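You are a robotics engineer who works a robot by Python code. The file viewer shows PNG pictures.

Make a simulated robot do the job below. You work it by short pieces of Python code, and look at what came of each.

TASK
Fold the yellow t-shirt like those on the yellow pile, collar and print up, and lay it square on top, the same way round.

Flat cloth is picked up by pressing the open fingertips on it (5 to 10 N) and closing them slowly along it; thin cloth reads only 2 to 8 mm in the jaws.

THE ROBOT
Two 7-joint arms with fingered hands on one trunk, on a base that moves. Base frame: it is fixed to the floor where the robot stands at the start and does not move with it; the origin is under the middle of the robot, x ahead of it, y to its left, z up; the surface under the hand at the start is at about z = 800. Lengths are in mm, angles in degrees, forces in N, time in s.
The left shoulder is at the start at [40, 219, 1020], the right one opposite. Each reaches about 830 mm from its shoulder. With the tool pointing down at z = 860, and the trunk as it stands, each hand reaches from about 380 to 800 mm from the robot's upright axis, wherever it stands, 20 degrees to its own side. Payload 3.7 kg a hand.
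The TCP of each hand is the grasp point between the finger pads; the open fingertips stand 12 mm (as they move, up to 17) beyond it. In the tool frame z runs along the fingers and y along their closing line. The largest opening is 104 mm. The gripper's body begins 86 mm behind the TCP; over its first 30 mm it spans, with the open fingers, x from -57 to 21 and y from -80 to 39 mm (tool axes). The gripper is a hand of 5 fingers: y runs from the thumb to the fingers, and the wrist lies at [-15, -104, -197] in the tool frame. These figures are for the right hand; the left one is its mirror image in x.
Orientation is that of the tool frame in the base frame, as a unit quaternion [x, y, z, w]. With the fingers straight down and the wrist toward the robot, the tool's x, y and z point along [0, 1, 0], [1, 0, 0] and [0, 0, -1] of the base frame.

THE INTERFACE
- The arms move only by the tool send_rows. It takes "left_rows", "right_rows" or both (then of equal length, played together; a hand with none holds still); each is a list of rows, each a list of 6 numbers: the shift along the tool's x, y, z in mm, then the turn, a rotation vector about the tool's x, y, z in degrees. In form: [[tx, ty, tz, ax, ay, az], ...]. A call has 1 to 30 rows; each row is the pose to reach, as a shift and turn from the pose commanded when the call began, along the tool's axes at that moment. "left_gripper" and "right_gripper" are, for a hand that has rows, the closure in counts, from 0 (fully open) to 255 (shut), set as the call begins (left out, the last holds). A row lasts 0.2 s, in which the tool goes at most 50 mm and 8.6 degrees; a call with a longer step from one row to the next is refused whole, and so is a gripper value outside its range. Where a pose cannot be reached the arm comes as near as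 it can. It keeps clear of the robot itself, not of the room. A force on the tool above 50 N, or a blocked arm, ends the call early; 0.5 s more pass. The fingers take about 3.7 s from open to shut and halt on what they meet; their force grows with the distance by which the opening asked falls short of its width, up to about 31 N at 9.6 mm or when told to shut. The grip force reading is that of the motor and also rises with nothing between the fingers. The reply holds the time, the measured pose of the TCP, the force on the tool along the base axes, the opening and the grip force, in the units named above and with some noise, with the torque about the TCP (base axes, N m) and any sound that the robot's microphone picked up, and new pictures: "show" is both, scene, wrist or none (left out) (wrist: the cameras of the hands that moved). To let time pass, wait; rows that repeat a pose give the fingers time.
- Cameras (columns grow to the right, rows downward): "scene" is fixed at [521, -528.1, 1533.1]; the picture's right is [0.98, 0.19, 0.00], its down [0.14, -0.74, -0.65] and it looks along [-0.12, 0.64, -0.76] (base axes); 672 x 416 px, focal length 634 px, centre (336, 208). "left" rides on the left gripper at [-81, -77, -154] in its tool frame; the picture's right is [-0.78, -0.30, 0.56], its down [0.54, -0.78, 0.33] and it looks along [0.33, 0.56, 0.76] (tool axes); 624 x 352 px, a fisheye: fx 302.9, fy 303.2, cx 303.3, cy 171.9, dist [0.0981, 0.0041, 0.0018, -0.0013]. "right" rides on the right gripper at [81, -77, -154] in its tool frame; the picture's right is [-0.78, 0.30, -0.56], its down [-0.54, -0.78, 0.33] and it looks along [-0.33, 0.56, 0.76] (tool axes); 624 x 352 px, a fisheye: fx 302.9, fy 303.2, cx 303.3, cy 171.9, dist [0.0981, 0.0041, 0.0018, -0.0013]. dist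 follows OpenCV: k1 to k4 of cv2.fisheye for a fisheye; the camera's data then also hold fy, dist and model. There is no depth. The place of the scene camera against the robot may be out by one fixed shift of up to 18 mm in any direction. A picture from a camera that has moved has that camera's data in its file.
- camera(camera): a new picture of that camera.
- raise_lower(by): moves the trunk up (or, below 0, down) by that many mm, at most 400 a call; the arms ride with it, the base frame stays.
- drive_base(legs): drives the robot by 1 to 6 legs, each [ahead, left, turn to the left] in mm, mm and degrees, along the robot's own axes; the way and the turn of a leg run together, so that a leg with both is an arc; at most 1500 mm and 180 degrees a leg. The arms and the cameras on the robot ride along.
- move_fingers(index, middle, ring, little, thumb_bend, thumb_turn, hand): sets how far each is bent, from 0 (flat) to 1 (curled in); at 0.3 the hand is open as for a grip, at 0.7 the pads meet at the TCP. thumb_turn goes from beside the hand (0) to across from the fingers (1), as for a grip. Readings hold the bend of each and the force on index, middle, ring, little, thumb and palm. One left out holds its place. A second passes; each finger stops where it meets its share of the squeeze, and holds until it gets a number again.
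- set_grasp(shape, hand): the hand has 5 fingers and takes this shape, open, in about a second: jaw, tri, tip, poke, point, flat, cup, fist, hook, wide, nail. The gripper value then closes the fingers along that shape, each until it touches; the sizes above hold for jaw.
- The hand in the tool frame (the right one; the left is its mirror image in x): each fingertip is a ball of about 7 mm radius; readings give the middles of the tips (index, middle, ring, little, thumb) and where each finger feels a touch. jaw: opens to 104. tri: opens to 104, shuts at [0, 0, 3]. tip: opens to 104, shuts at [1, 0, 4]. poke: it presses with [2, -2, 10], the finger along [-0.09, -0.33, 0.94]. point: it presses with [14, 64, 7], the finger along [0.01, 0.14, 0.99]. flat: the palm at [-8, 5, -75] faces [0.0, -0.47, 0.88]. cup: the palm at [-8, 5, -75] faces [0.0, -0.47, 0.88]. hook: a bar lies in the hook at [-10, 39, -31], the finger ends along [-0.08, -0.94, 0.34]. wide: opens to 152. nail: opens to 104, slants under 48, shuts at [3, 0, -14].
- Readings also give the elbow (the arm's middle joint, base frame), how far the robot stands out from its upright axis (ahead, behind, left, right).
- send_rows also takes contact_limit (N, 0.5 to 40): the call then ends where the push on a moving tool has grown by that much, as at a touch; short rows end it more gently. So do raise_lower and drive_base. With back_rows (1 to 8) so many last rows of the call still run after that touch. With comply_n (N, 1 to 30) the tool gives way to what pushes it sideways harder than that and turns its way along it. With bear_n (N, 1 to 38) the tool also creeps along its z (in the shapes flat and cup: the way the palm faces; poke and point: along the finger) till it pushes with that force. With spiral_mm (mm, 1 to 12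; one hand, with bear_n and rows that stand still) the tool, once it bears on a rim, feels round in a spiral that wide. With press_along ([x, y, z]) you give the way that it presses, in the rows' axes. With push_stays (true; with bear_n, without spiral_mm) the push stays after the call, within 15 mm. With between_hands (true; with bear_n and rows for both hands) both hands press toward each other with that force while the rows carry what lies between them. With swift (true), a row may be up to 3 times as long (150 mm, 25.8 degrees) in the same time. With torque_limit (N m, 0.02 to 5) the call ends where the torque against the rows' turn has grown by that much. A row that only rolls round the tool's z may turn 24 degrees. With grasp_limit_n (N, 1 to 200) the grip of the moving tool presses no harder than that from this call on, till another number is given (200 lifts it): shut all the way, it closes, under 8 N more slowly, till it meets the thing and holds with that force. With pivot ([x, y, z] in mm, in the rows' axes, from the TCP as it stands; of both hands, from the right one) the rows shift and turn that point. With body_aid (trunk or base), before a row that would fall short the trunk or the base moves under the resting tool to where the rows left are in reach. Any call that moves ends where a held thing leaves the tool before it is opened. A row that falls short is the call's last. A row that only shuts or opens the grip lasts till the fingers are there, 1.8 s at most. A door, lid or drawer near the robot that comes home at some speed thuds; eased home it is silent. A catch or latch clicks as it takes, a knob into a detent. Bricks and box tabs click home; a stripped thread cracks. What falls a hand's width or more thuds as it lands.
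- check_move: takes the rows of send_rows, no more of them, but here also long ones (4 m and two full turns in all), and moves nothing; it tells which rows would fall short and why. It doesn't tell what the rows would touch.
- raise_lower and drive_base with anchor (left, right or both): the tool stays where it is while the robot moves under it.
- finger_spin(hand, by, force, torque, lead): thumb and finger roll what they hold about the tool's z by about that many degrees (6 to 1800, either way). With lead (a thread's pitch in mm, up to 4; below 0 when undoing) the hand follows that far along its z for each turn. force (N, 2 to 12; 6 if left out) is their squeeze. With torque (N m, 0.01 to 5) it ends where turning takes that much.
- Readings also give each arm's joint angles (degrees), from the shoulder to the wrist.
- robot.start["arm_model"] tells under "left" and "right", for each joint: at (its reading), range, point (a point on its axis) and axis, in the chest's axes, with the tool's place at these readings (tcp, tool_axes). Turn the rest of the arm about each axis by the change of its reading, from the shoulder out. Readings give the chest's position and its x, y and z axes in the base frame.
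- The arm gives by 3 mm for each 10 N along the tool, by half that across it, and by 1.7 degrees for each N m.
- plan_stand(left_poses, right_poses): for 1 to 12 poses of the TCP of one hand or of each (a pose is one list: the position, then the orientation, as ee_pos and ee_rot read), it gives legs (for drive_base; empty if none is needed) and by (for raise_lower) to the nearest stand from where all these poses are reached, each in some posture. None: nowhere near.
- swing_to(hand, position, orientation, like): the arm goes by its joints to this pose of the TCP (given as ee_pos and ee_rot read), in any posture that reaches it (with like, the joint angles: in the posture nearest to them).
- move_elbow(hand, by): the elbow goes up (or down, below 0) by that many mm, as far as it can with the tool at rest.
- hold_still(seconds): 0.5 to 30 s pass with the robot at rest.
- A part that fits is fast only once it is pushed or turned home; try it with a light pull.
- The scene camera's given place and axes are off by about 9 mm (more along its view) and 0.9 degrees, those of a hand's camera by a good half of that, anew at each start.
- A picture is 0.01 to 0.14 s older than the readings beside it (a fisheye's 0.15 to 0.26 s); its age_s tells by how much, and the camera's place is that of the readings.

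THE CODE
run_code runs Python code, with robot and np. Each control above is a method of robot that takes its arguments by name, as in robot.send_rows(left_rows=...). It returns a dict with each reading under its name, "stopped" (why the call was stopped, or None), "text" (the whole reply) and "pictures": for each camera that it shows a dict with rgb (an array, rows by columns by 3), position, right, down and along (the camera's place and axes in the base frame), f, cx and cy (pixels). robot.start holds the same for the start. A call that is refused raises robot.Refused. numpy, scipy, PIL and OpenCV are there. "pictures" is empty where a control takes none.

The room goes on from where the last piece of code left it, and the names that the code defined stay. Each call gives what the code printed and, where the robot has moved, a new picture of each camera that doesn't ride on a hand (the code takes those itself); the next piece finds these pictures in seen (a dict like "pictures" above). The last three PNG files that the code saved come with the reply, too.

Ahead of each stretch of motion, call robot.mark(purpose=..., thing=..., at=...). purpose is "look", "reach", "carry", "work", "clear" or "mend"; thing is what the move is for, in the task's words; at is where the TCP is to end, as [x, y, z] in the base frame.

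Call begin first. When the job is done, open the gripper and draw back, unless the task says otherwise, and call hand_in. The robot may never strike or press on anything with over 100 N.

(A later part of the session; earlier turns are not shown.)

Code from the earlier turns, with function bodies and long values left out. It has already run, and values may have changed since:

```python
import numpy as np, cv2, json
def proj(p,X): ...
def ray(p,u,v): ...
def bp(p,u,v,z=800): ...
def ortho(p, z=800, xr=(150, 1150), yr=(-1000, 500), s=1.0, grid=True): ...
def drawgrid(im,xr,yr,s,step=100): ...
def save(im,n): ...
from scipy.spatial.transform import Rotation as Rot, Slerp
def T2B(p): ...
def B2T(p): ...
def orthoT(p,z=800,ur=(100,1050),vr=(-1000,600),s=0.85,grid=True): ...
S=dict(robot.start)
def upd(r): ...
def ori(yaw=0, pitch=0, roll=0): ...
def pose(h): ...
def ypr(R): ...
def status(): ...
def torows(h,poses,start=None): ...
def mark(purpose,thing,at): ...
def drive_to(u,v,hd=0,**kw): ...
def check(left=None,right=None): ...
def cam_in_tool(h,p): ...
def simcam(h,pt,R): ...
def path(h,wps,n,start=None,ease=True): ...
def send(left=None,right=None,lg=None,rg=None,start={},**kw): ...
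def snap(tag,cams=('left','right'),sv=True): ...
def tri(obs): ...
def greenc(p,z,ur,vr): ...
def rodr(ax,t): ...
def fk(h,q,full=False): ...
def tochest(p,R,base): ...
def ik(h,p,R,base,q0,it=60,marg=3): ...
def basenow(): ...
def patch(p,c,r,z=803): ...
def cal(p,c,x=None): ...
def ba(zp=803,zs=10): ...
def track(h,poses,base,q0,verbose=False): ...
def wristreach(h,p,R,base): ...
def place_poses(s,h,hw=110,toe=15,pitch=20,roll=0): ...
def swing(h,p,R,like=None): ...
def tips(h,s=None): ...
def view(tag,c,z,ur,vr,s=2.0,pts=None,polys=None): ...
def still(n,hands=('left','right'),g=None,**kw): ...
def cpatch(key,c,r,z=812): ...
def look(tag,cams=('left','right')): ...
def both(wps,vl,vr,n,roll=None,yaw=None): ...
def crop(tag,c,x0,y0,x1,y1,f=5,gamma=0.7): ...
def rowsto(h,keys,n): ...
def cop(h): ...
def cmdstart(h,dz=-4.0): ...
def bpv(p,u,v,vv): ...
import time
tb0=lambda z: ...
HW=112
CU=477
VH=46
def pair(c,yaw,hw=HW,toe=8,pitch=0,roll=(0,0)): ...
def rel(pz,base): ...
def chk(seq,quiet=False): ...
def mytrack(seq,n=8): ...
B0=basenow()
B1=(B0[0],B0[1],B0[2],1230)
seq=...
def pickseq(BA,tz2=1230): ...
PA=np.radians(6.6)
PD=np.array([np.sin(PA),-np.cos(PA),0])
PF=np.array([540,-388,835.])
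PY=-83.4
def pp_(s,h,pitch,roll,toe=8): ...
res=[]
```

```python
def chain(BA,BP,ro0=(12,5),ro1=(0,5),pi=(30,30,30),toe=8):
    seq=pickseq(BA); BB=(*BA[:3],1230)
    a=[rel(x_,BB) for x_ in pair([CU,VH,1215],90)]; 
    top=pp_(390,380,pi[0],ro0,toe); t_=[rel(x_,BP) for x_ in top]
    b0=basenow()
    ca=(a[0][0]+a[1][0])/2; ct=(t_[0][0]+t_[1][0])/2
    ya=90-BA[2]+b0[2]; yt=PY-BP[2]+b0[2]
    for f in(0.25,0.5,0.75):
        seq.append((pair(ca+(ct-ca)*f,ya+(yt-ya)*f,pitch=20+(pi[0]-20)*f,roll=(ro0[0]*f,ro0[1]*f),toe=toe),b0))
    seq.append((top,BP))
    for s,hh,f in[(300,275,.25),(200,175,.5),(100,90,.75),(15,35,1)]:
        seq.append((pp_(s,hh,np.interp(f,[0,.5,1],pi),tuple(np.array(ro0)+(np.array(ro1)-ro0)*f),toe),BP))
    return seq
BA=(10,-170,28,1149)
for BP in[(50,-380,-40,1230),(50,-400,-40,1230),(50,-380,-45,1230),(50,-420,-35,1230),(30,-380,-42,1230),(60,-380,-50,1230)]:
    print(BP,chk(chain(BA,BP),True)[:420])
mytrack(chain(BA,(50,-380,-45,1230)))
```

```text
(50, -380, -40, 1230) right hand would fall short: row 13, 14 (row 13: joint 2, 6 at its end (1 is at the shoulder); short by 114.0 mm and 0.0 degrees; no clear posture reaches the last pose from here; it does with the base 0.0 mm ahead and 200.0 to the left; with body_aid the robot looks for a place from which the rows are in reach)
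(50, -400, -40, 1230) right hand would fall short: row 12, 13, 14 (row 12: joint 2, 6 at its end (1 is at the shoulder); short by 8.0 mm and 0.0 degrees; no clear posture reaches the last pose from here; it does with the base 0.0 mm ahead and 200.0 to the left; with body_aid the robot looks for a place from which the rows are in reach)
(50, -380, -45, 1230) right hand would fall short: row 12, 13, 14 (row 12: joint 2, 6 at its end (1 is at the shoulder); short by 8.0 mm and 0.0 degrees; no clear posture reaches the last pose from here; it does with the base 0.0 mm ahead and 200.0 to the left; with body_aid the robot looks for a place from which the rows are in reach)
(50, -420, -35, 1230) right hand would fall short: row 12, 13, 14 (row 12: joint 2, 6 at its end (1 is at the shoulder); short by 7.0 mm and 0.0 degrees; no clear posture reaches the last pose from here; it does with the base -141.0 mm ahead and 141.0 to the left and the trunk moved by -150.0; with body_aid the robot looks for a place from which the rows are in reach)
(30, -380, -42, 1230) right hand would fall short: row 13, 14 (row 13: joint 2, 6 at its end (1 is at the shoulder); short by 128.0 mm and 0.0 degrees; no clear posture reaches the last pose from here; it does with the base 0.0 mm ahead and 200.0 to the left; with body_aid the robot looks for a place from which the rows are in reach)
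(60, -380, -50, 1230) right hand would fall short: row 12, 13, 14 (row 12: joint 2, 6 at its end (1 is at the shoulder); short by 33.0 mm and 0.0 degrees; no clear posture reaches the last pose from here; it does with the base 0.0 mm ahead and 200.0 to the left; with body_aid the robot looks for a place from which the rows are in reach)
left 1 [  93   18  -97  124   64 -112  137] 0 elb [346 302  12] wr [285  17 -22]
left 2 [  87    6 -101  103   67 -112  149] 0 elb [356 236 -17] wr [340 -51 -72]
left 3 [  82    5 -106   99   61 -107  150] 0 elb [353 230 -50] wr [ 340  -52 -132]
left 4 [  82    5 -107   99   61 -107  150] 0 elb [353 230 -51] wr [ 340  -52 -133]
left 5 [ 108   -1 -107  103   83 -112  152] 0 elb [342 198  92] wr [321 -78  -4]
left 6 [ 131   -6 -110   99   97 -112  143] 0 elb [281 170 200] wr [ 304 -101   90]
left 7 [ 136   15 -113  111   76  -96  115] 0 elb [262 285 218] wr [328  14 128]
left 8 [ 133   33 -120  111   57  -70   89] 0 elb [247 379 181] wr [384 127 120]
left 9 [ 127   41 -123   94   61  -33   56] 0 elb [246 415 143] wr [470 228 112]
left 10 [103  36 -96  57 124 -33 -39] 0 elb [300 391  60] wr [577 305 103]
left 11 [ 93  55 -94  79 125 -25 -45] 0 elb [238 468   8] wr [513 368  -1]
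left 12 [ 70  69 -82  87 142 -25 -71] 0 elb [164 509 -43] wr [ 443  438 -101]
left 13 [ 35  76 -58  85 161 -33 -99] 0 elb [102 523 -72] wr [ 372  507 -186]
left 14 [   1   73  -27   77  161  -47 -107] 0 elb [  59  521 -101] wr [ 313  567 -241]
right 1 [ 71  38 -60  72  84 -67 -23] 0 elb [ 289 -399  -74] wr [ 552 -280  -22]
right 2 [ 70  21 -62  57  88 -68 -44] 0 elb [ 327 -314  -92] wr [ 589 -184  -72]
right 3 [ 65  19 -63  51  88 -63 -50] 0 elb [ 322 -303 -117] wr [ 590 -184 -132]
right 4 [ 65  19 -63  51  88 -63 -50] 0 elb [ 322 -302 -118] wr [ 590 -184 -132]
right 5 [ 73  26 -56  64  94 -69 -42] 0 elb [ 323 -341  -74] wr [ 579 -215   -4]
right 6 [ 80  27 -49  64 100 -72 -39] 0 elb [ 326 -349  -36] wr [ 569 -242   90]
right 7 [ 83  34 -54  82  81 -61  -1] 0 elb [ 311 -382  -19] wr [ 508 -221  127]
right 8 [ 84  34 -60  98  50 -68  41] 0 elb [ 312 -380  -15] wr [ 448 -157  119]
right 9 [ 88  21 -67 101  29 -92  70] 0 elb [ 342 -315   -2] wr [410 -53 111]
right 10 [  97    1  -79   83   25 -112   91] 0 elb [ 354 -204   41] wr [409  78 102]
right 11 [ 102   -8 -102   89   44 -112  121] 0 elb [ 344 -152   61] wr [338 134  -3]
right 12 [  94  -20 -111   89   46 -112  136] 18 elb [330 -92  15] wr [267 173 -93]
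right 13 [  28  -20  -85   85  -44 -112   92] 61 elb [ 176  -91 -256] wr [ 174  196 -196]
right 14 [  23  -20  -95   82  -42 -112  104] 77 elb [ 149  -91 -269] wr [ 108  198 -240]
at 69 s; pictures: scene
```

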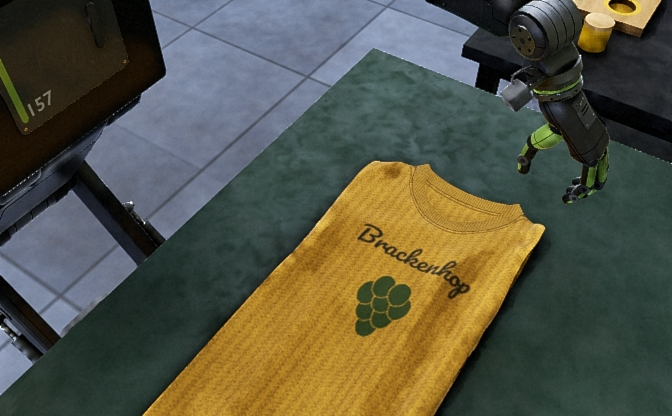

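```python
res=[]
t0=time.time()
for u0 in(30,60):
 for hd in(-20,-30,-40,-50):
  for v in range(-360,-159,40):
    b=(u0,v,hd,1200)
    lt=wristreach('left',*pp_(385,350,45,(25,5),12)[0],b)[0]
    le=wristreach('left',*pp_(14,30,20,(0,0),8)[0],b)[0]
    out=[]
    for pi,toe in[(15,15),(25,12)]:
        P_=pp_(14,30,pi,(0,0),toe)[1]
        best=min(((ik('right',*P_,b,q0,it=50,marg=4)[:2]) for q0 in([80,0,-100,90,40,-100,120],[50,10,-90,90,-10,-90,100])),key=lambda a:a[1])
        out.append((round(best[1]),np.round(best[0][[1,5]]).astype(int).tolist()))
    if lt<625: print(b,round(lt),round(le),out)
print(time.time()-t0)
```

```text
(30, -360, -30, 1200) 593 532 [(38, [-19, -111]), (56, [-19, -111])]
(30, -320, -30, 1200) 618 536 [(17, [-19, -111]), (36, [-19, -111])]
(30, -360, -40, 1200) 555 505 [(58, [-19, -111]), (70, [-19, -111])]
(30, -320, -40, 1200) 579 507 [(39, [-19, -111]), (50, [-19, -111])]
(30, -280, -40, 1200) 606 512 [(18, [-19, -111]), (31, [-19, -111])]
(30, -360, -50, 1200) 518 485 [(85, [-19, -111]), (98, [-19, -111])]
(30, -320, -50, 1200) 542 484 [(68, [-19, -111]), (78, [-19, -111])]
(30, -280, -50, 1200) 568 487 [(47, [-19, -111]), (52, [-19, -111])]
(30, -240, -50, 1200) 595 494 [(31, [-19, -111]), (33, [-19, -111])]
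(30, -200, -50, 1200) 624 503 [(3, [-19, -108]), (15, [-19, -111])]
(60, -360, -20, 1200) 609 536 [(15, [-19, -111]), (41, [-19, -111])]
(60, -360, -30, 1200) 570 504 [(38, [-19, -111]), (49, [-19, -111])]
(60, -320, -30, 1200) 596 508 [(17, [-19, -111]), (30, [-19, -111])]
(60, -280, -30, 1200) 623 516 [(0, [-18, -111]), (12, [-19, -111])]
(60, -360, -40, 1200) 531 477 [(51, [-19, -111]), (60, [-19, -111])]
(60, -320, -40, 1200) 557 479 [(33, [-19, -111]), (41, [-19, -111])]
(60, -280, -40, 1200) 584 485 [(16, [-19, -111]), (23, [-19, -111])]
(60, -240, -40, 1200) 613 494 [(0, [-19, -111]), (5, [-19, -111])]
(60, -360, -50, 1200) 494 457 [(68, [-19, -111]), (76, [-19, -111])]
(60, -320, -50, 1200) 519 457 [(47, [-19, -111]), (56, [-19, -111])]
(60, -280, -50, 1200) 546 460 [(28, [-19, -111]), (37, [-19, -111])]
(60, -240, -50, 1200) 575 467 [(11, [-19, -111]), (19, [-19, -111])]
(60, -200, -50, 1200) 604 476 [(0, [-17, -111]), (2, [-19, -111])]
1.428152084350586
at 69 s; pictures: none, as the robot has not moved
```

```python
def chain2(BA,BP,BQ,sm=245,ro0=(10,3),rom=(10,0),ro1=(0,0),pi=(30,28,28),toe=8):
    seq=chain(BA,BP,ro0,ro1,(pi[0],pi[0],pi[0]),toe)[:10]
    mid=pp_(sm,sm-35,pi[1],rom,toe)
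    seq+=[(mid,BP),(mid,tuple((np.array(BP)+BQ)/2)),(mid,BQ),(pp_(120,105,pi[2],tuple((np.array(rom)+ro1)/2),toe),BQ),(pp_(14,30,pi[2],ro1,toe),BQ)]
    return seq
for BP,BQ in[((40,-400,-35,1230),(40,-200,-35,1230)),((40,-380,-38,1230),(40,-180,-38,1230)),((40,-380,-38,1230),(40,-140,-38,1230)),((40,-420,-30,1230),(40,-200,-30,1230)),((40,-380,-38,1230),(40,-200,-30,1230))]:
    print(BP,BQ,chk(chain2(BA,BP,BQ),True)[:330])
mytrack(chain2(BA,(40,-380,-38,1230),(40,-170,-38,1230)))
```

```text
(40, -400, -35, 1230) (40, -200, -35, 1230) every row is in reach
(40, -380, -38, 1230) (40, -180, -38, 1230) every row is in reach
(40, -380, -38, 1230) (40, -140, -38, 1230) left hand would fall short: row 13, 14 (row 13: the arm is stretched; short by 39.0 mm and 0.0 degrees; another posture of the arm reaches the last pose; with body_aid the robot looks for a place from which the rows are in reach)
(40, -420, -30, 1230) (40, -200, -30, 1230) left hand would fall short: row 13 (row 13: the arm is stretched; short by 28.0 mm and 0.0 degrees; another posture of the arm reaches the last pose; with body_aid the robot looks for a place from which the rows are in reach)
(40, -380, -38, 1230) (40, -200, -30, 1230) left hand would fall short: row 13 (row 13: joint 4 at its end (1 is at the shoulder); short by 30.0 mm and 1.0 degrees; another posture of the arm reaches the last pose; with body_aid the robot looks for a place from which the rows are in reach)
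left 1 [  93   18  -97  124   64 -112  137] 0 elb [346 302  12] wr [285  17 -22]
left 2 [  87    6 -101  103   67 -112  149] 0 elb [356 236 -17] wr [340 -51 -72]
left 3 [  82    5 -106   99   61 -107  150] 0 elb [353 230 -50] wr [ 340  -52 -132]
left 4 [  82    5 -107   99   61 -107  150] 0 elb [353 230 -51] wr [ 340  -52 -133]
left 5 [ 108   -1 -107  103   83 -112  152] 0 elb [342 198  92] wr [321 -78  -4]
left 6 [ 131   -6 -110   99   97 -112  143] 0 elb [281 170 200] wr [ 304 -101   90]
left 7 [ 135   13 -113  109   75  -95  114] 0 elb [266 275 216] wr [332   3 128]
left 8 [ 131   29 -118  107   57  -66   88] 0 elb [262 358 180] wr [398 105 120]
left 9 [ 123   33 -121   86   68  -28   50] 0 elb [275 378 143] wr [498 189 112]
left 10 [ 98  19 -84  35 127 -44 -52] 0 elb [342 305  46] wr [623 242 103]
left 11 [ 80  51 -86  77 125 -27 -55] 0 elb [253 453 -35] wr [524 342 -60]
left 12 [ 82  32 -87  58 125 -27 -54] 0 elb [317 369 -37] wr [588 259 -60]
left 13 [ 82   1 -72  11 127 -39 -75] 38 elb [353 180 -26] wr [644 155 -55]
left 14 [ 66  29 -72  51 127 -32 -70] 0 elb [ 302  359 -111] wr [ 579  276 -164]
left 15 [ 51  40 -64  57 135 -38 -84] 0 elb [ 243  411 -152] wr [ 518  362 -240]
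right 1 [ 71  38 -60  72  84 -67 -23] 0 elb [ 289 -399  -74] wr [ 552 -280  -22]
right 2 [ 70  21 -62  57  88 -68 -44] 0 elb [ 327 -314  -92] wr [ 589 -184  -72]
right 3 [ 65  19 -63  51  88 -63 -50] 0 elb [ 322 -303 -117] wr [ 590 -184 -132]
right 4 [ 65  19 -63  51  88 -63 -50] 0 elb [ 322 -302 -118] wr [ 590 -184 -132]
right 5 [ 73  26 -56  64  94 -69 -42] 0 elb [ 323 -341  -74] wr [ 579 -215   -4]
right 6 [ 80  27 -49  64 100 -72 -39] 0 elb [ 326 -349  -36] wr [ 569 -242   90]
right 7 [ 83  36 -54  84  81 -61  -1] 0 elb [ 303 -393  -20] wr [ 504 -237  127]
right 8 [ 84  38 -59 100  50 -69  42] 0 elb [ 299 -399  -16] wr [ 443 -182  119]
right 9 [ 87  26 -66 103  28 -96  70] 0 elb [ 332 -342   -4] wr [412 -84 111]
right 10 [ 105    8  -90   85   38 -112   99] 0 elb [ 346 -242   82] wr [427  40 103]
right 11 [ 102  -15 -113   86   59 -112  133] 0 elb [ 336 -120   58] wr [334 149 -60]
right 12 [ 104   -1 -118   89   53 -102  128] 0 elb [ 348 -193   70] wr [399  66 -60]
right 13 [ 105    9 -123   86   48  -91  122] 0 elb [ 347 -252   72] wr [463 -17 -60]
right 14 [  92   -6 -124   86   47 -102  137] 0 elb [ 353 -170   -1] wr [ 376   72 -165]
right 15 [  77  -20 -127   74   45 -108  143] 0 elb [322 -94 -75] wr [ 301  148 -240]
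at 69 s; pictures: scene
```

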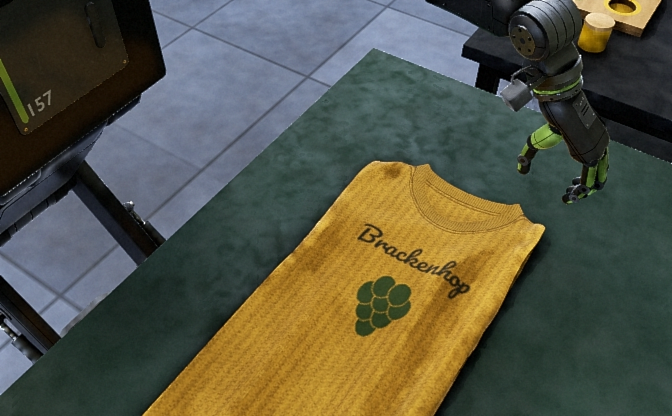

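```python
mark('reach','yellow t-shirt',[365,46,822])
r=drive_to(10,-170,28); status()
(Lp,LR),(Rp,RR)=pair([CU,VH,862],90)
L_=path('left',[([368,150,900],ori(66)),(Lp,LR)],14); R_=path('right',[([620,-30,900],ori(78)),(Rp,RR)],14)
r=check(L_,R_)
if r['text'].startswith('every'):
    r=send(L_,R_,lg=104,rg=104); status(); look('17')
    save(np.hstack([view('17','left',814,(280,680),(-120,260),1.7,tips('left')),view('17','right',814,(280,680),(-120,260),1.7,tips('right'))]),'cmp.png')
```

```text
left [375.4 409.  895. ] [ 27.9 -10.1   0. ] F [-0.2  0.2  0.2] w 54.9 gf 0.1 ff [0.0, 0.1, 0.0, 0.0, 0.1, 0.0] q [ 68.  50. -62.  76.  63. -72.  23.] elb [  17.  342. 1078.]
right [ 695.1 -212.7  894.9] [ 27.8 -10.2   0.1] F [-0.   0.1  0.1] w 54.9 gf 0.0 ff [0.0, 0.1, 0.0, 0.0, 0.0, 0.0] q [ 68.  52. -63.  78.  65. -71.  22.] elb [ 434. -466. 1082.]
base [   7.6 -171.1] 27.7 chest z 1149.6 t 71.2 stopped None
every row is in reach
left fingertips at the last pose, as now bent (base frame): [[377.0, -75.0, 858.0], [363.0, -66.0, 858.0], [348.0, -57.0, 862.0], [336.0, -47.0, 874.0], [336.0, -131.0, 859.0]]
right fingertips at the last pose, as now bent (base frame): [[563.0, -154.0, 858.0], [579.0, -158.0, 858.0], [595.0, -163.0, 862.0], [611.0, -165.0, 874.0], [550.0, -223.0, 859.0]]
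["left joints allow a turn about the tool's z of: [120.0, -30.0]", "right joints allow a turn about the tool's z of: [150.0, -20.0]"]
left [365.3  45.9 861.9] [82.1  0.1 -0.1] F [-0.3 -0.   0.6] w 60.9 gf 0.0 ff [0.0, 0.1, 0.2, 0.1, 0.0, 0.0] q [  81.    7.  -98.  103.   60. -116.  148.] elb [ 209.  207. 1098.]
right [588.8  46.2 862. ] [98.  -0.3  0.2] F [-0.4 -0.2  0.3] w 60.2 gf 0.0 ff [0.0, 0.0, 0.0, 0.0, 0.0, 0.1] q [ 69.  20. -63.  56.  88. -66. -45.] elb [ 445. -294. 1050.]
base [   7.6 -171.3] 27.7 chest z 1149.6 t 74.5 stopped None
at 74 s; pictures: scene, right_17.png, scene_17.png, cmp.png
```

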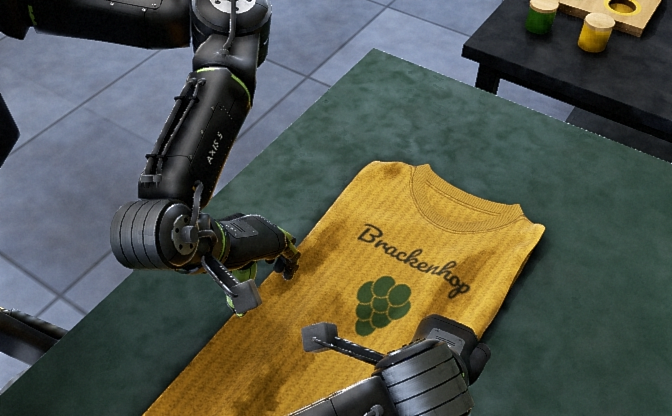

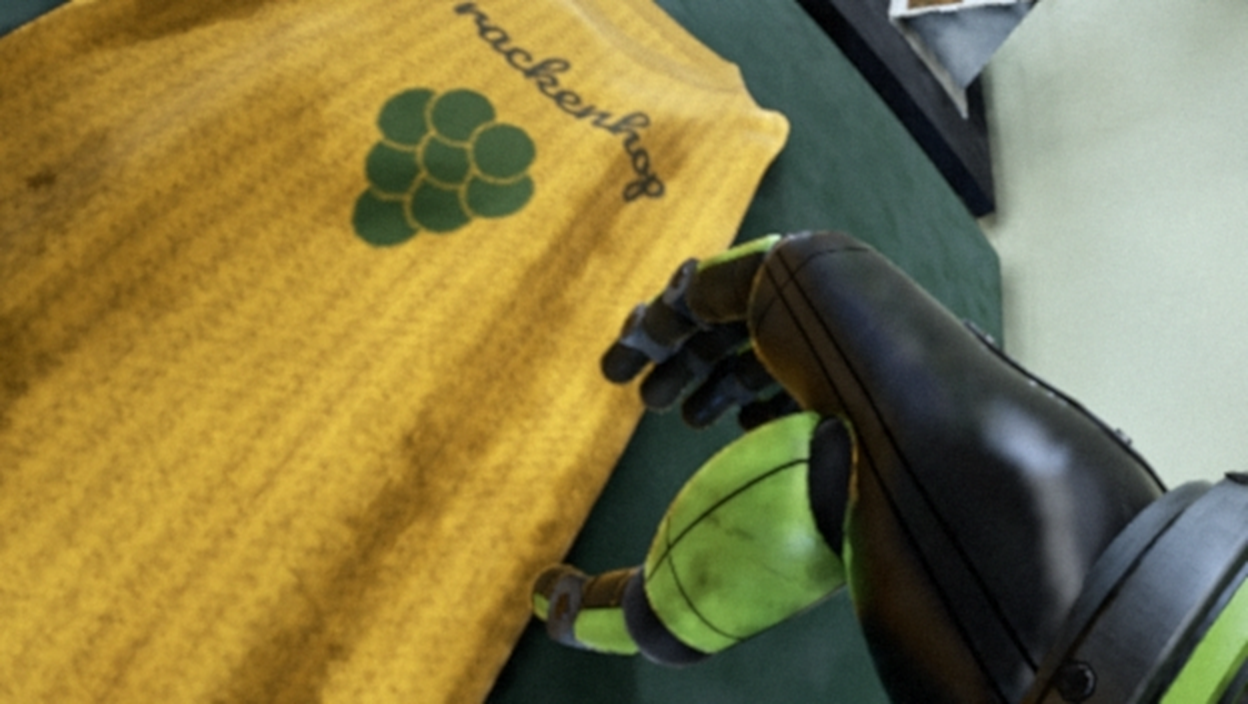

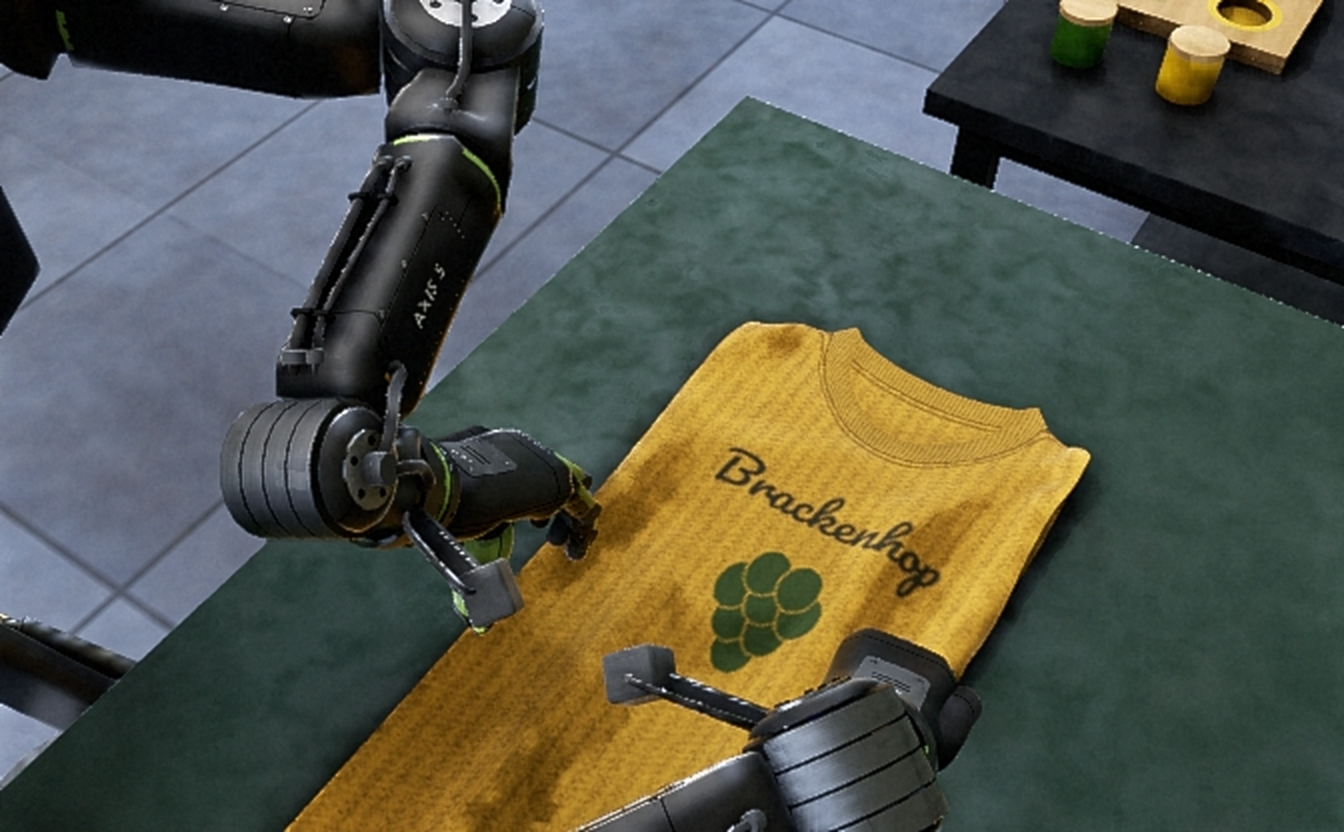

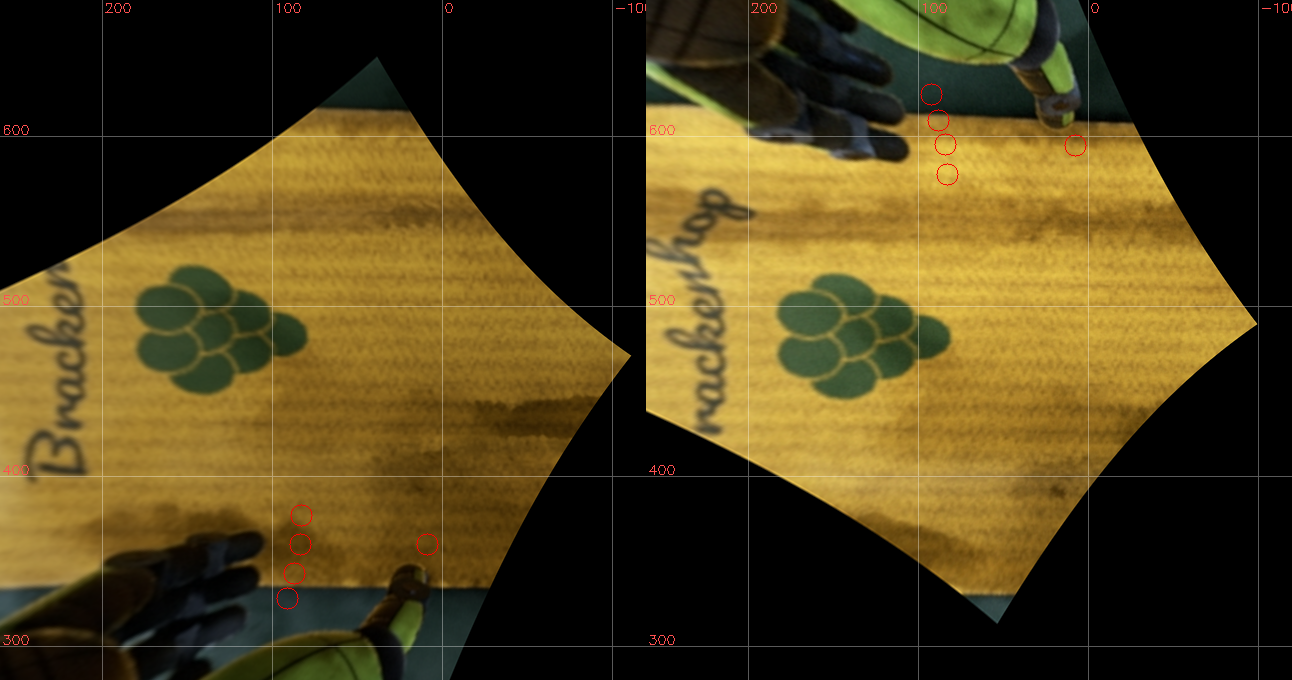

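```python
HW=105; CU=473
_pair=pair
def pair(c,yaw,hw=None,toe=8,pitch=0,roll=(0,0)): return _pair(c,yaw,HW if hw is None else hw,toe,pitch,roll)
BA=basenow()
for BP,BQ,sm in[((40,-400,-35,1230),(40,-200,-35,1230),225),((40,-380,-36,1230),(40,-190,-36,1230),215)]:
    print(BP,BQ,chk(chain2(BA,BP,BQ,sm)[2:],True)[:330])
```

```text
(40, -400, -35, 1230) (40, -200, -35, 1230) every row is in reach
(40, -380, -36, 1230) (40, -190, -36, 1230) every row is in reach
at 74 s; pictures: scene
```

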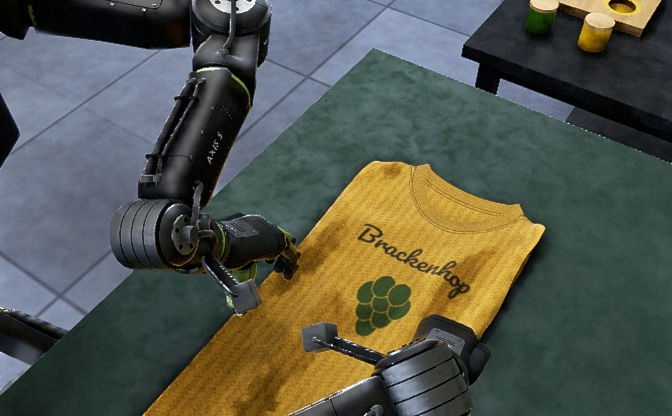

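```python
a1=pair([CU,VH,836],89.2,pitch=0.2); a2=pair([CU,VH,810],89.2,pitch=0.2)
L_=path('left',[a1[0],a2[0]],10,ease=False); R_=path('right',[a1[1],a2[1]],10,ease=False)
F0={h:(B2T(S[h+'_ft_force']),B2T(S[h+'_ft_torque'])) for h in('left','right')}
r=send(L_,R_,contact_limit=3); status()
r=still(5,bear_n=8); status()
def cop(h):
    F=B2T(S[h+'_ft_force'])-F0[h][0]; Tq=B2T(S[h+'_ft_torque'])-F0[h][1]; return np.round([-Tq[1]/F[2]*1000,Tq[0]/F[2]*1000])
print(cop('left'),cop('right'))
```

```text
["left joints allow a turn about the tool's z of: [120.0, -30.0]", "right joints allow a turn about the tool's z of: [140.0, -30.0]", "stopped in row 10 (right hand): the force on the tool changed by as much as was asked; the commanded pose now lies on the row's line, as far along as the tool got"]
left [367.1  47.5 818.8] [81.   0.3  0.1] F [0.  0.2 1.4] w 61.2 gf 0.0 ff [0.0, 0.0, 0.0, 0.0, 0.1, 0.0] q [  82.    6. -107.  100.   61. -106.  150.] elb [ 215.  200. 1103.]
right [578.1  44.6 819.6] [97.5  0.3 -0.2] F [ 0.  -0.5  2.2] w 61.9 gf 0.0 ff [0.1, 0.0, 0.0, 0.0, 0.1, 0.1] q [ 64.  21. -63.  57.  86. -62. -45.] elb [ 437. -300. 1027.]
base [   7.6 -171.3] 27.7 chest z 1150.1 t 77.2 stopped stopped in row 10 (right hand): the force on the tool changed by as much as was asked; the commanded pose now lies on the row's line, as far along as the tool got
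left [367.7  47.7 817.3] [81.2  0.5  0. ] F [-1.1  0.1  8.5] w 60.9 gf 0.0 ff [0.0, 0.0, 0.0, 0.0, 0.0, 0.0] q [  82.    6. -108.   99.   60. -106.  150.] elb [ 215.  199. 1101.]
right [578.6  45.2 818.4] [97.2  0.5 -0.5] F [ 0.  -0.9  9.5] w 64.0 gf 7.8 ff [0.0, 0.1, 0.1, 0.1, 0.1, 0.0] q [ 64.  20. -63.  57.  86. -61. -45.] elb [ 436. -299. 1026.]
base [   7.6 -171.3] 27.7 chest z 1150.2 t 78.8 stopped None
[-4. 16.] [ -2. -14.]
at 79 s; pictures: scene
```

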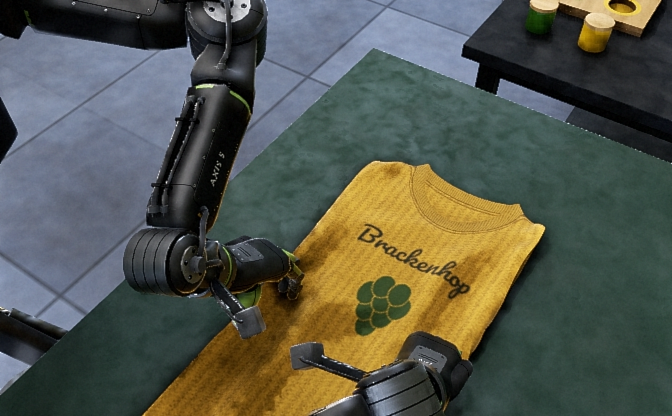

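```python
r=upd(robot.send_rows(left_rows=[[0,0,0,-0.4,0,0]]*14,right_rows=[[0,0,0,0.35,0,0]]*14,left_gripper=255,right_gripper=255,bear_n=8))
status(); print(S['left_fingertips'],S['right_fingertips']); look('18')
```

```text
left [368.2  46.9 816.5] [81.   0.5 -0.2] F [-0.2 -0.3  6.9] w 2.1 gf 31.6 ff [0.0, 0.1, 0.0, 0.0, 0.0, 0.0] q [  82.    6. -108.   99.   60. -106.  150.] elb [ 215.  199. 1101.]
right [578.8  45.9 820.1] [97.2  0.5 -0.3] F [0.8 1.1 8. ] w 3.8 gf 30.6 ff [0.0, 0.0, 0.0, 0.0, 0.0, 0.0] q [ 64.  20. -63.  57.  86. -62. -45.] elb [ 437. -298. 1027.]
base [   7.6 -171.3] 27.7 chest z 1150.4 t 82.9 stopped None
[[-3.4, -2.0, 3.3], [10.1, -2.1, 1.1], [27.6, -1.1, 1.2], [42.7, 0.8, -12.1], [-0.3, -19.8, 2.0]] [[6.1, 13.4, 4.8], [-9.6, 11.0, 5.3], [-27.1, 4.6, 1.1], [-41.9, 3.8, -12.3], [4.0, -2.6, 0.0]]
at 84 s; pictures: scene, left_18.png, right_18.png, scene_18.png
```

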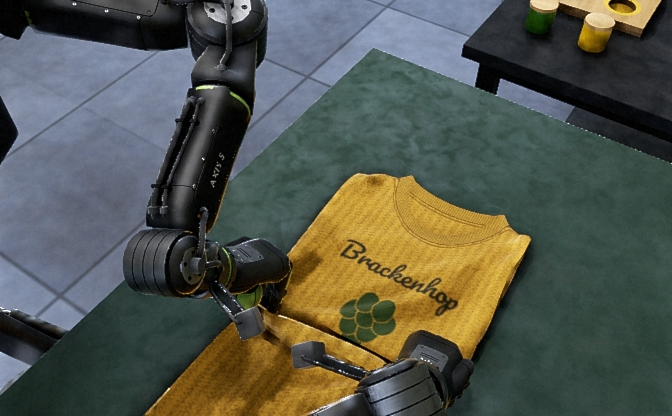

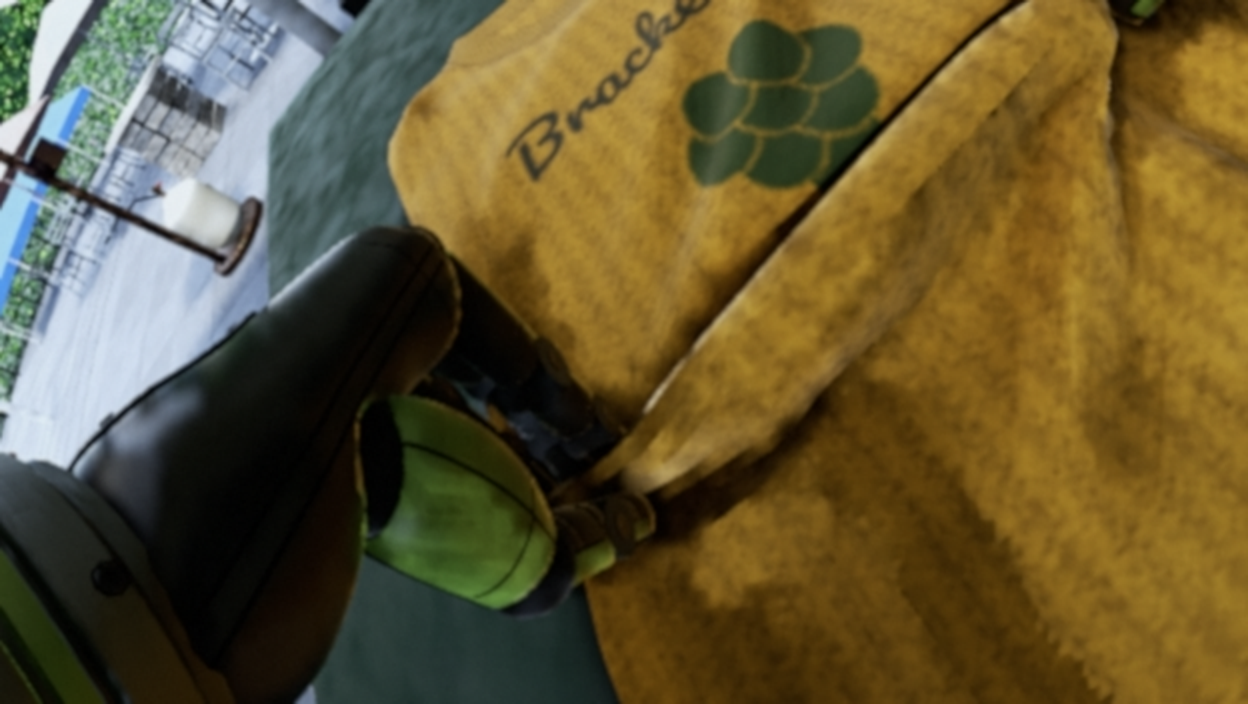

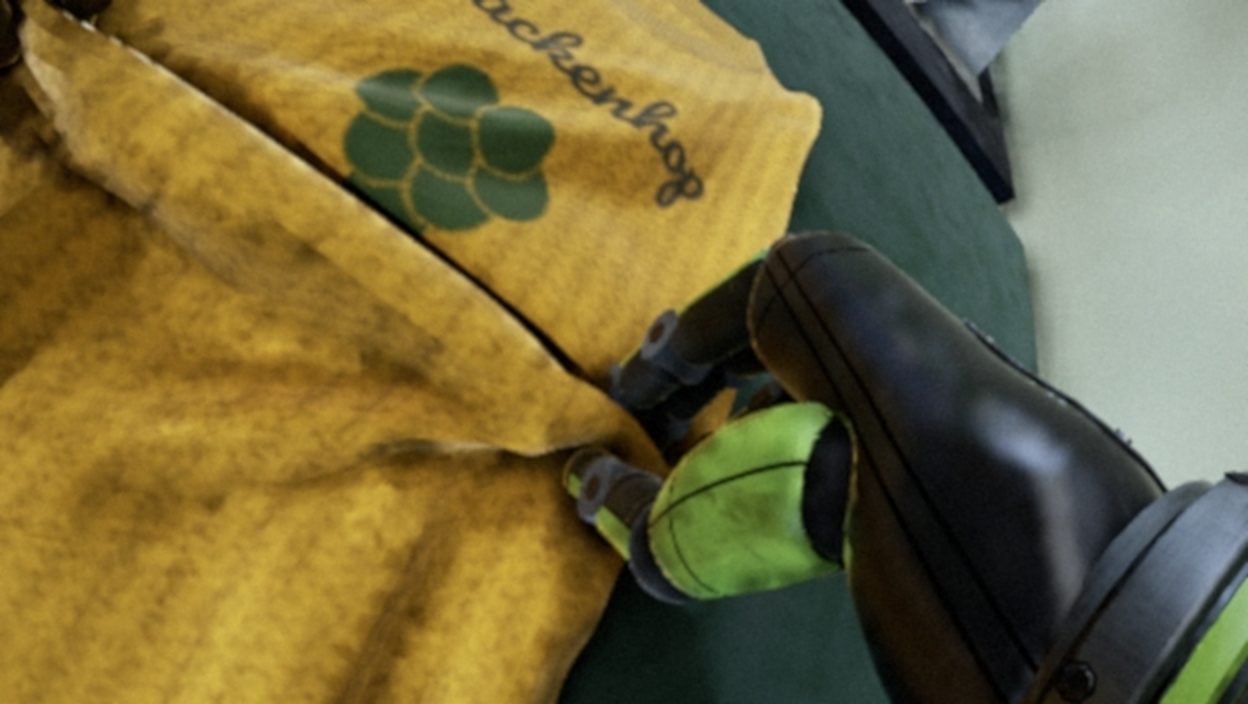

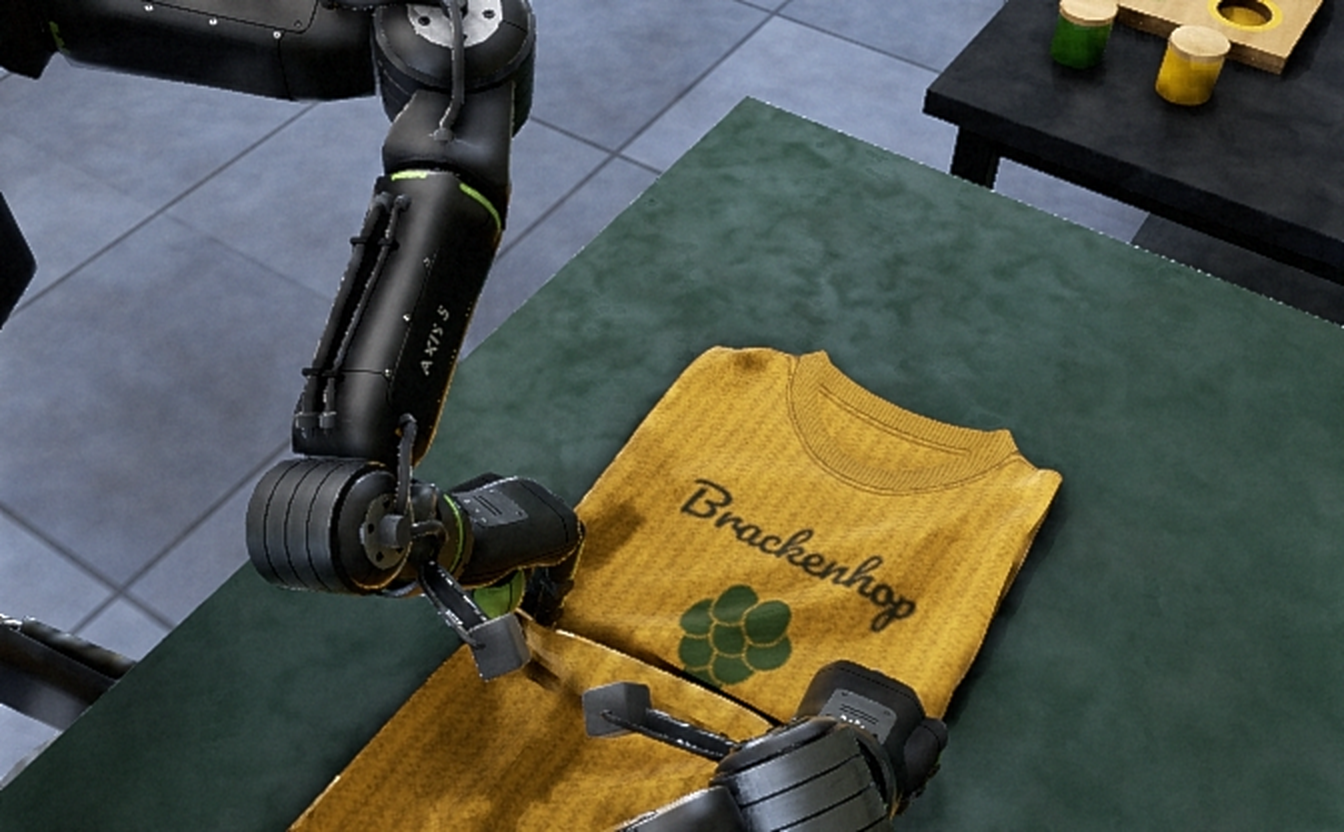

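```python
mark('carry','yellow t-shirt',[368,46,1200])
r=upd(robot.raise_lower(by=78)); status(); print(S['left_fingertips'],S['right_fingertips']); look('19')
```

```text
left [367.3  47.3 890.6] [81.   0.6  0. ] F [ 0.2  0.4 -0.3] w 0.0 gf 30.3 ff [0.0, 0.1, 0.0, 0.0, 0.1, 0.0] q [  82.    5. -108.   99.   60. -106.  150.] elb [ 215.  198. 1177.]
right [577.9  44.6 891.6] [97.3  0.1 -0.1] F [-0.1  0.1  0.1] w 1.0 gf 31.1 ff [0.0, 0.1, 0.0, 0.0, 0.1, 0.0] q [ 64.  20. -63.  57.  86. -61. -45.] elb [ 436. -301. 1103.]
base [   7.7 -171.2] 27.7 chest z 1229.2 t 86.0 stopped None
[[-6.0, -1.0, 2.8], [11.2, -1.0, 3.3], [27.6, -1.1, 1.2], [42.7, 0.8, -12.1], [0.5, -18.9, 1.9]] [[5.3, 12.7, 6.4], [-10.7, 9.4, 5.2], [-27.6, 2.8, 0.7], [-41.8, 3.5, -12.7], [4.0, -2.6, 0.0]]
at 87 s; pictures: scene, left_19.png, right_19.png, scene_19.png
```

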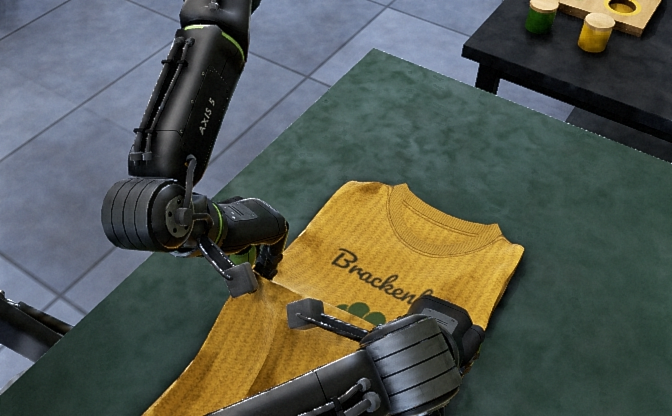

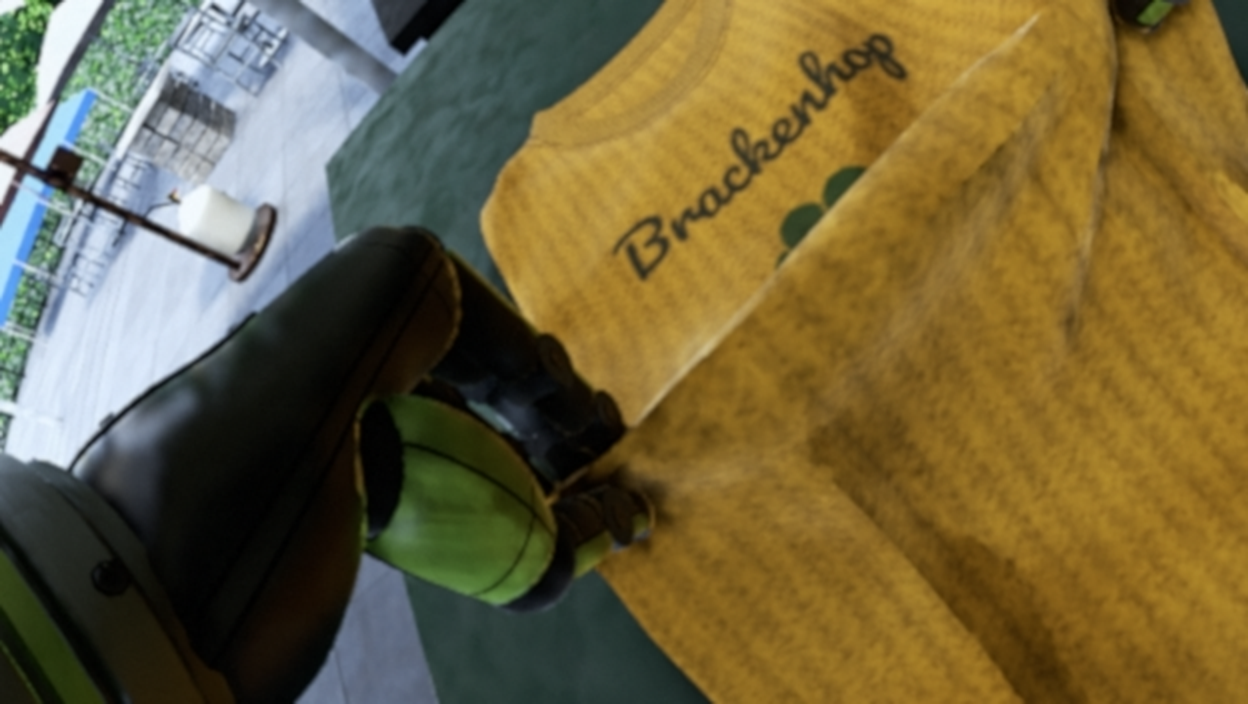

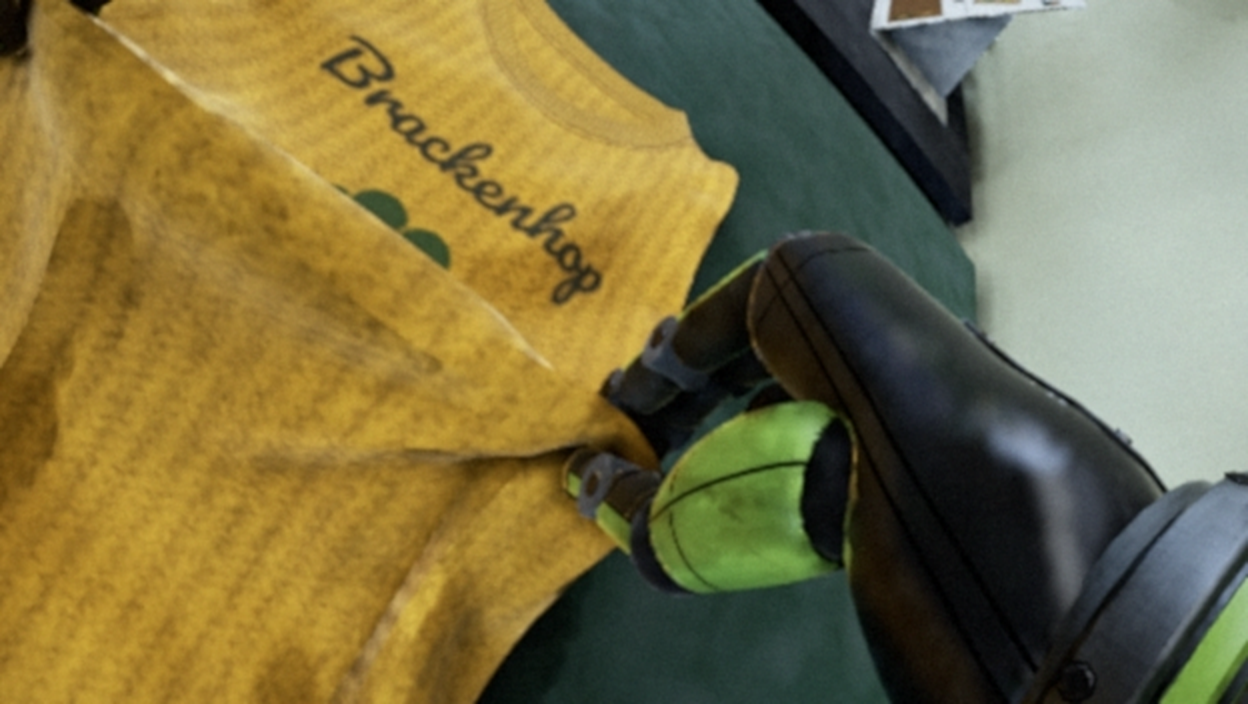

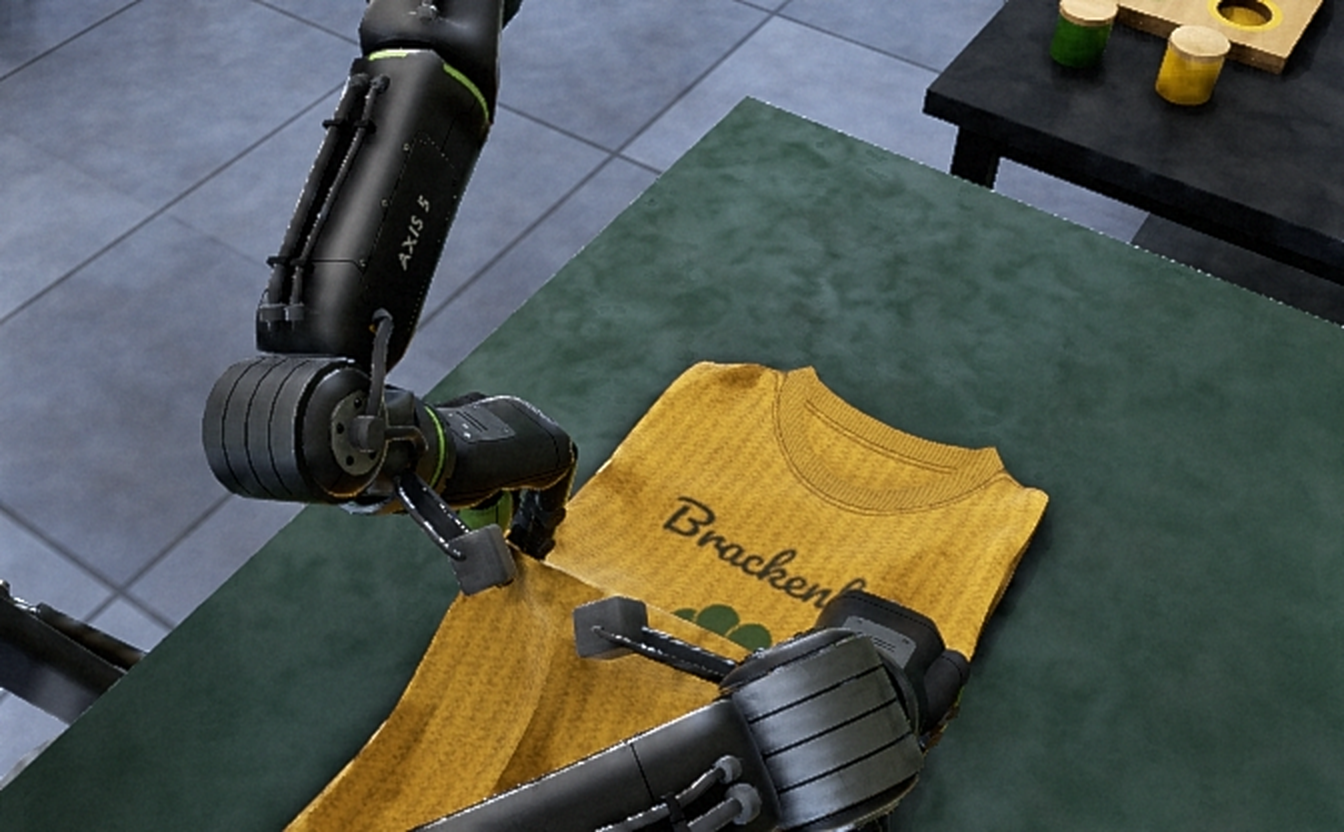

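```python
OFF={'left':np.array([0,-10,3.]),'right':np.array([2,5,3.])}   # where the cloth is pinched, in the tool frame
def tcp_of(h,pz): return (np.asarray(pz[0],float)-pz[1].apply(OFF[h]),pz[1])
def pinch(h): p,R=pose(h); return p+R.apply(OFF[h])
print(pinch('left'),pinch('right'),np.linalg.norm(pinch('left')-pinch('right')))
HW=105.5
def ppair(*a,**k):
    l,r_=pair(*a,**k); return tcp_of('left',l),tcp_of('right',r_)
w=[ppair([471,44,1000],91,pitch=6),ppair([471,44,1110],89,pitch=14),ppair([473,44,1205],86,pitch=22)]
L_=path('left',[x_[0] for x_ in w],16); R_=path('right',[x_[1] for x_ in w],16)
r=check(L_,R_)
if r['text'].startswith('every'):
    r=send(L_,R_); status(); print(S['left_fingertips'],S['right_fingertips']); look('20')
```

```text
[365.70803792  37.4586182  887.498544  ] [575.2612352   49.26474074 888.60789074] 209.8884410113014
every row is in reach
left fingertips at the last pose, as now bent (base frame): [[369.0, -93.0, 1209.0], [355.0, -84.0, 1209.0], [340.0, -74.0, 1211.0], [326.0, -68.0, 1224.0], [354.0, -104.0, 1203.0]]
right fingertips at the last pose, as now bent (base frame): [[544.0, -184.0, 1206.0], [560.0, -193.0, 1205.0], [572.0, -207.0, 1207.0], [584.0, -216.0, 1219.0], [540.0, -200.0, 1205.0]]
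["left joints allow a turn about the tool's z of: [250.0, -50.0]", "right joints allow a turn about the tool's z of: [170.0, -50.0]"]
left [ 369.6   59.6 1212. ] [78.1 21.8 -0.1] F [ 0.2  0.2 -0.8] w 0.0 gf 31.3 ff [0.0, 0.0, 0.1, 0.0, 0.0, 0.0] q [ 135.   -1. -107.  101.   94. -113.  136.] elb [ 156.  126. 1448.]
right [ 580.5   31.5 1207.1] [94.  21.9  0.1] F [ 0.2 -0.1 -0.4] w 0.0 gf 31.4 ff [0.0, 0.0, 0.1, 0.0, 0.0, 0.1] q [ 81.  30. -46.  73.  98. -72. -29.] elb [ 464. -345. 1198.]
base [   7.6 -171.3] 27.7 chest z 1228.1 t 91.0 stopped None
[[-6.4, 1.0, 4.5], [11.3, 1.2, 4.0], [27.6, -1.1, 1.2], [42.7, 0.8, -12.1], [0.0, -16.2, 2.2]] [[7.5, 12.4, 6.0], [-12.3, 8.4, 5.5], [-27.5, 1.3, 0.4], [-42.1, 0.7, -12.7], [5.1, -3.1, 0.9]]
at 92 s; pictures: scene, left_20.png, right_20.png, scene_20.png
```

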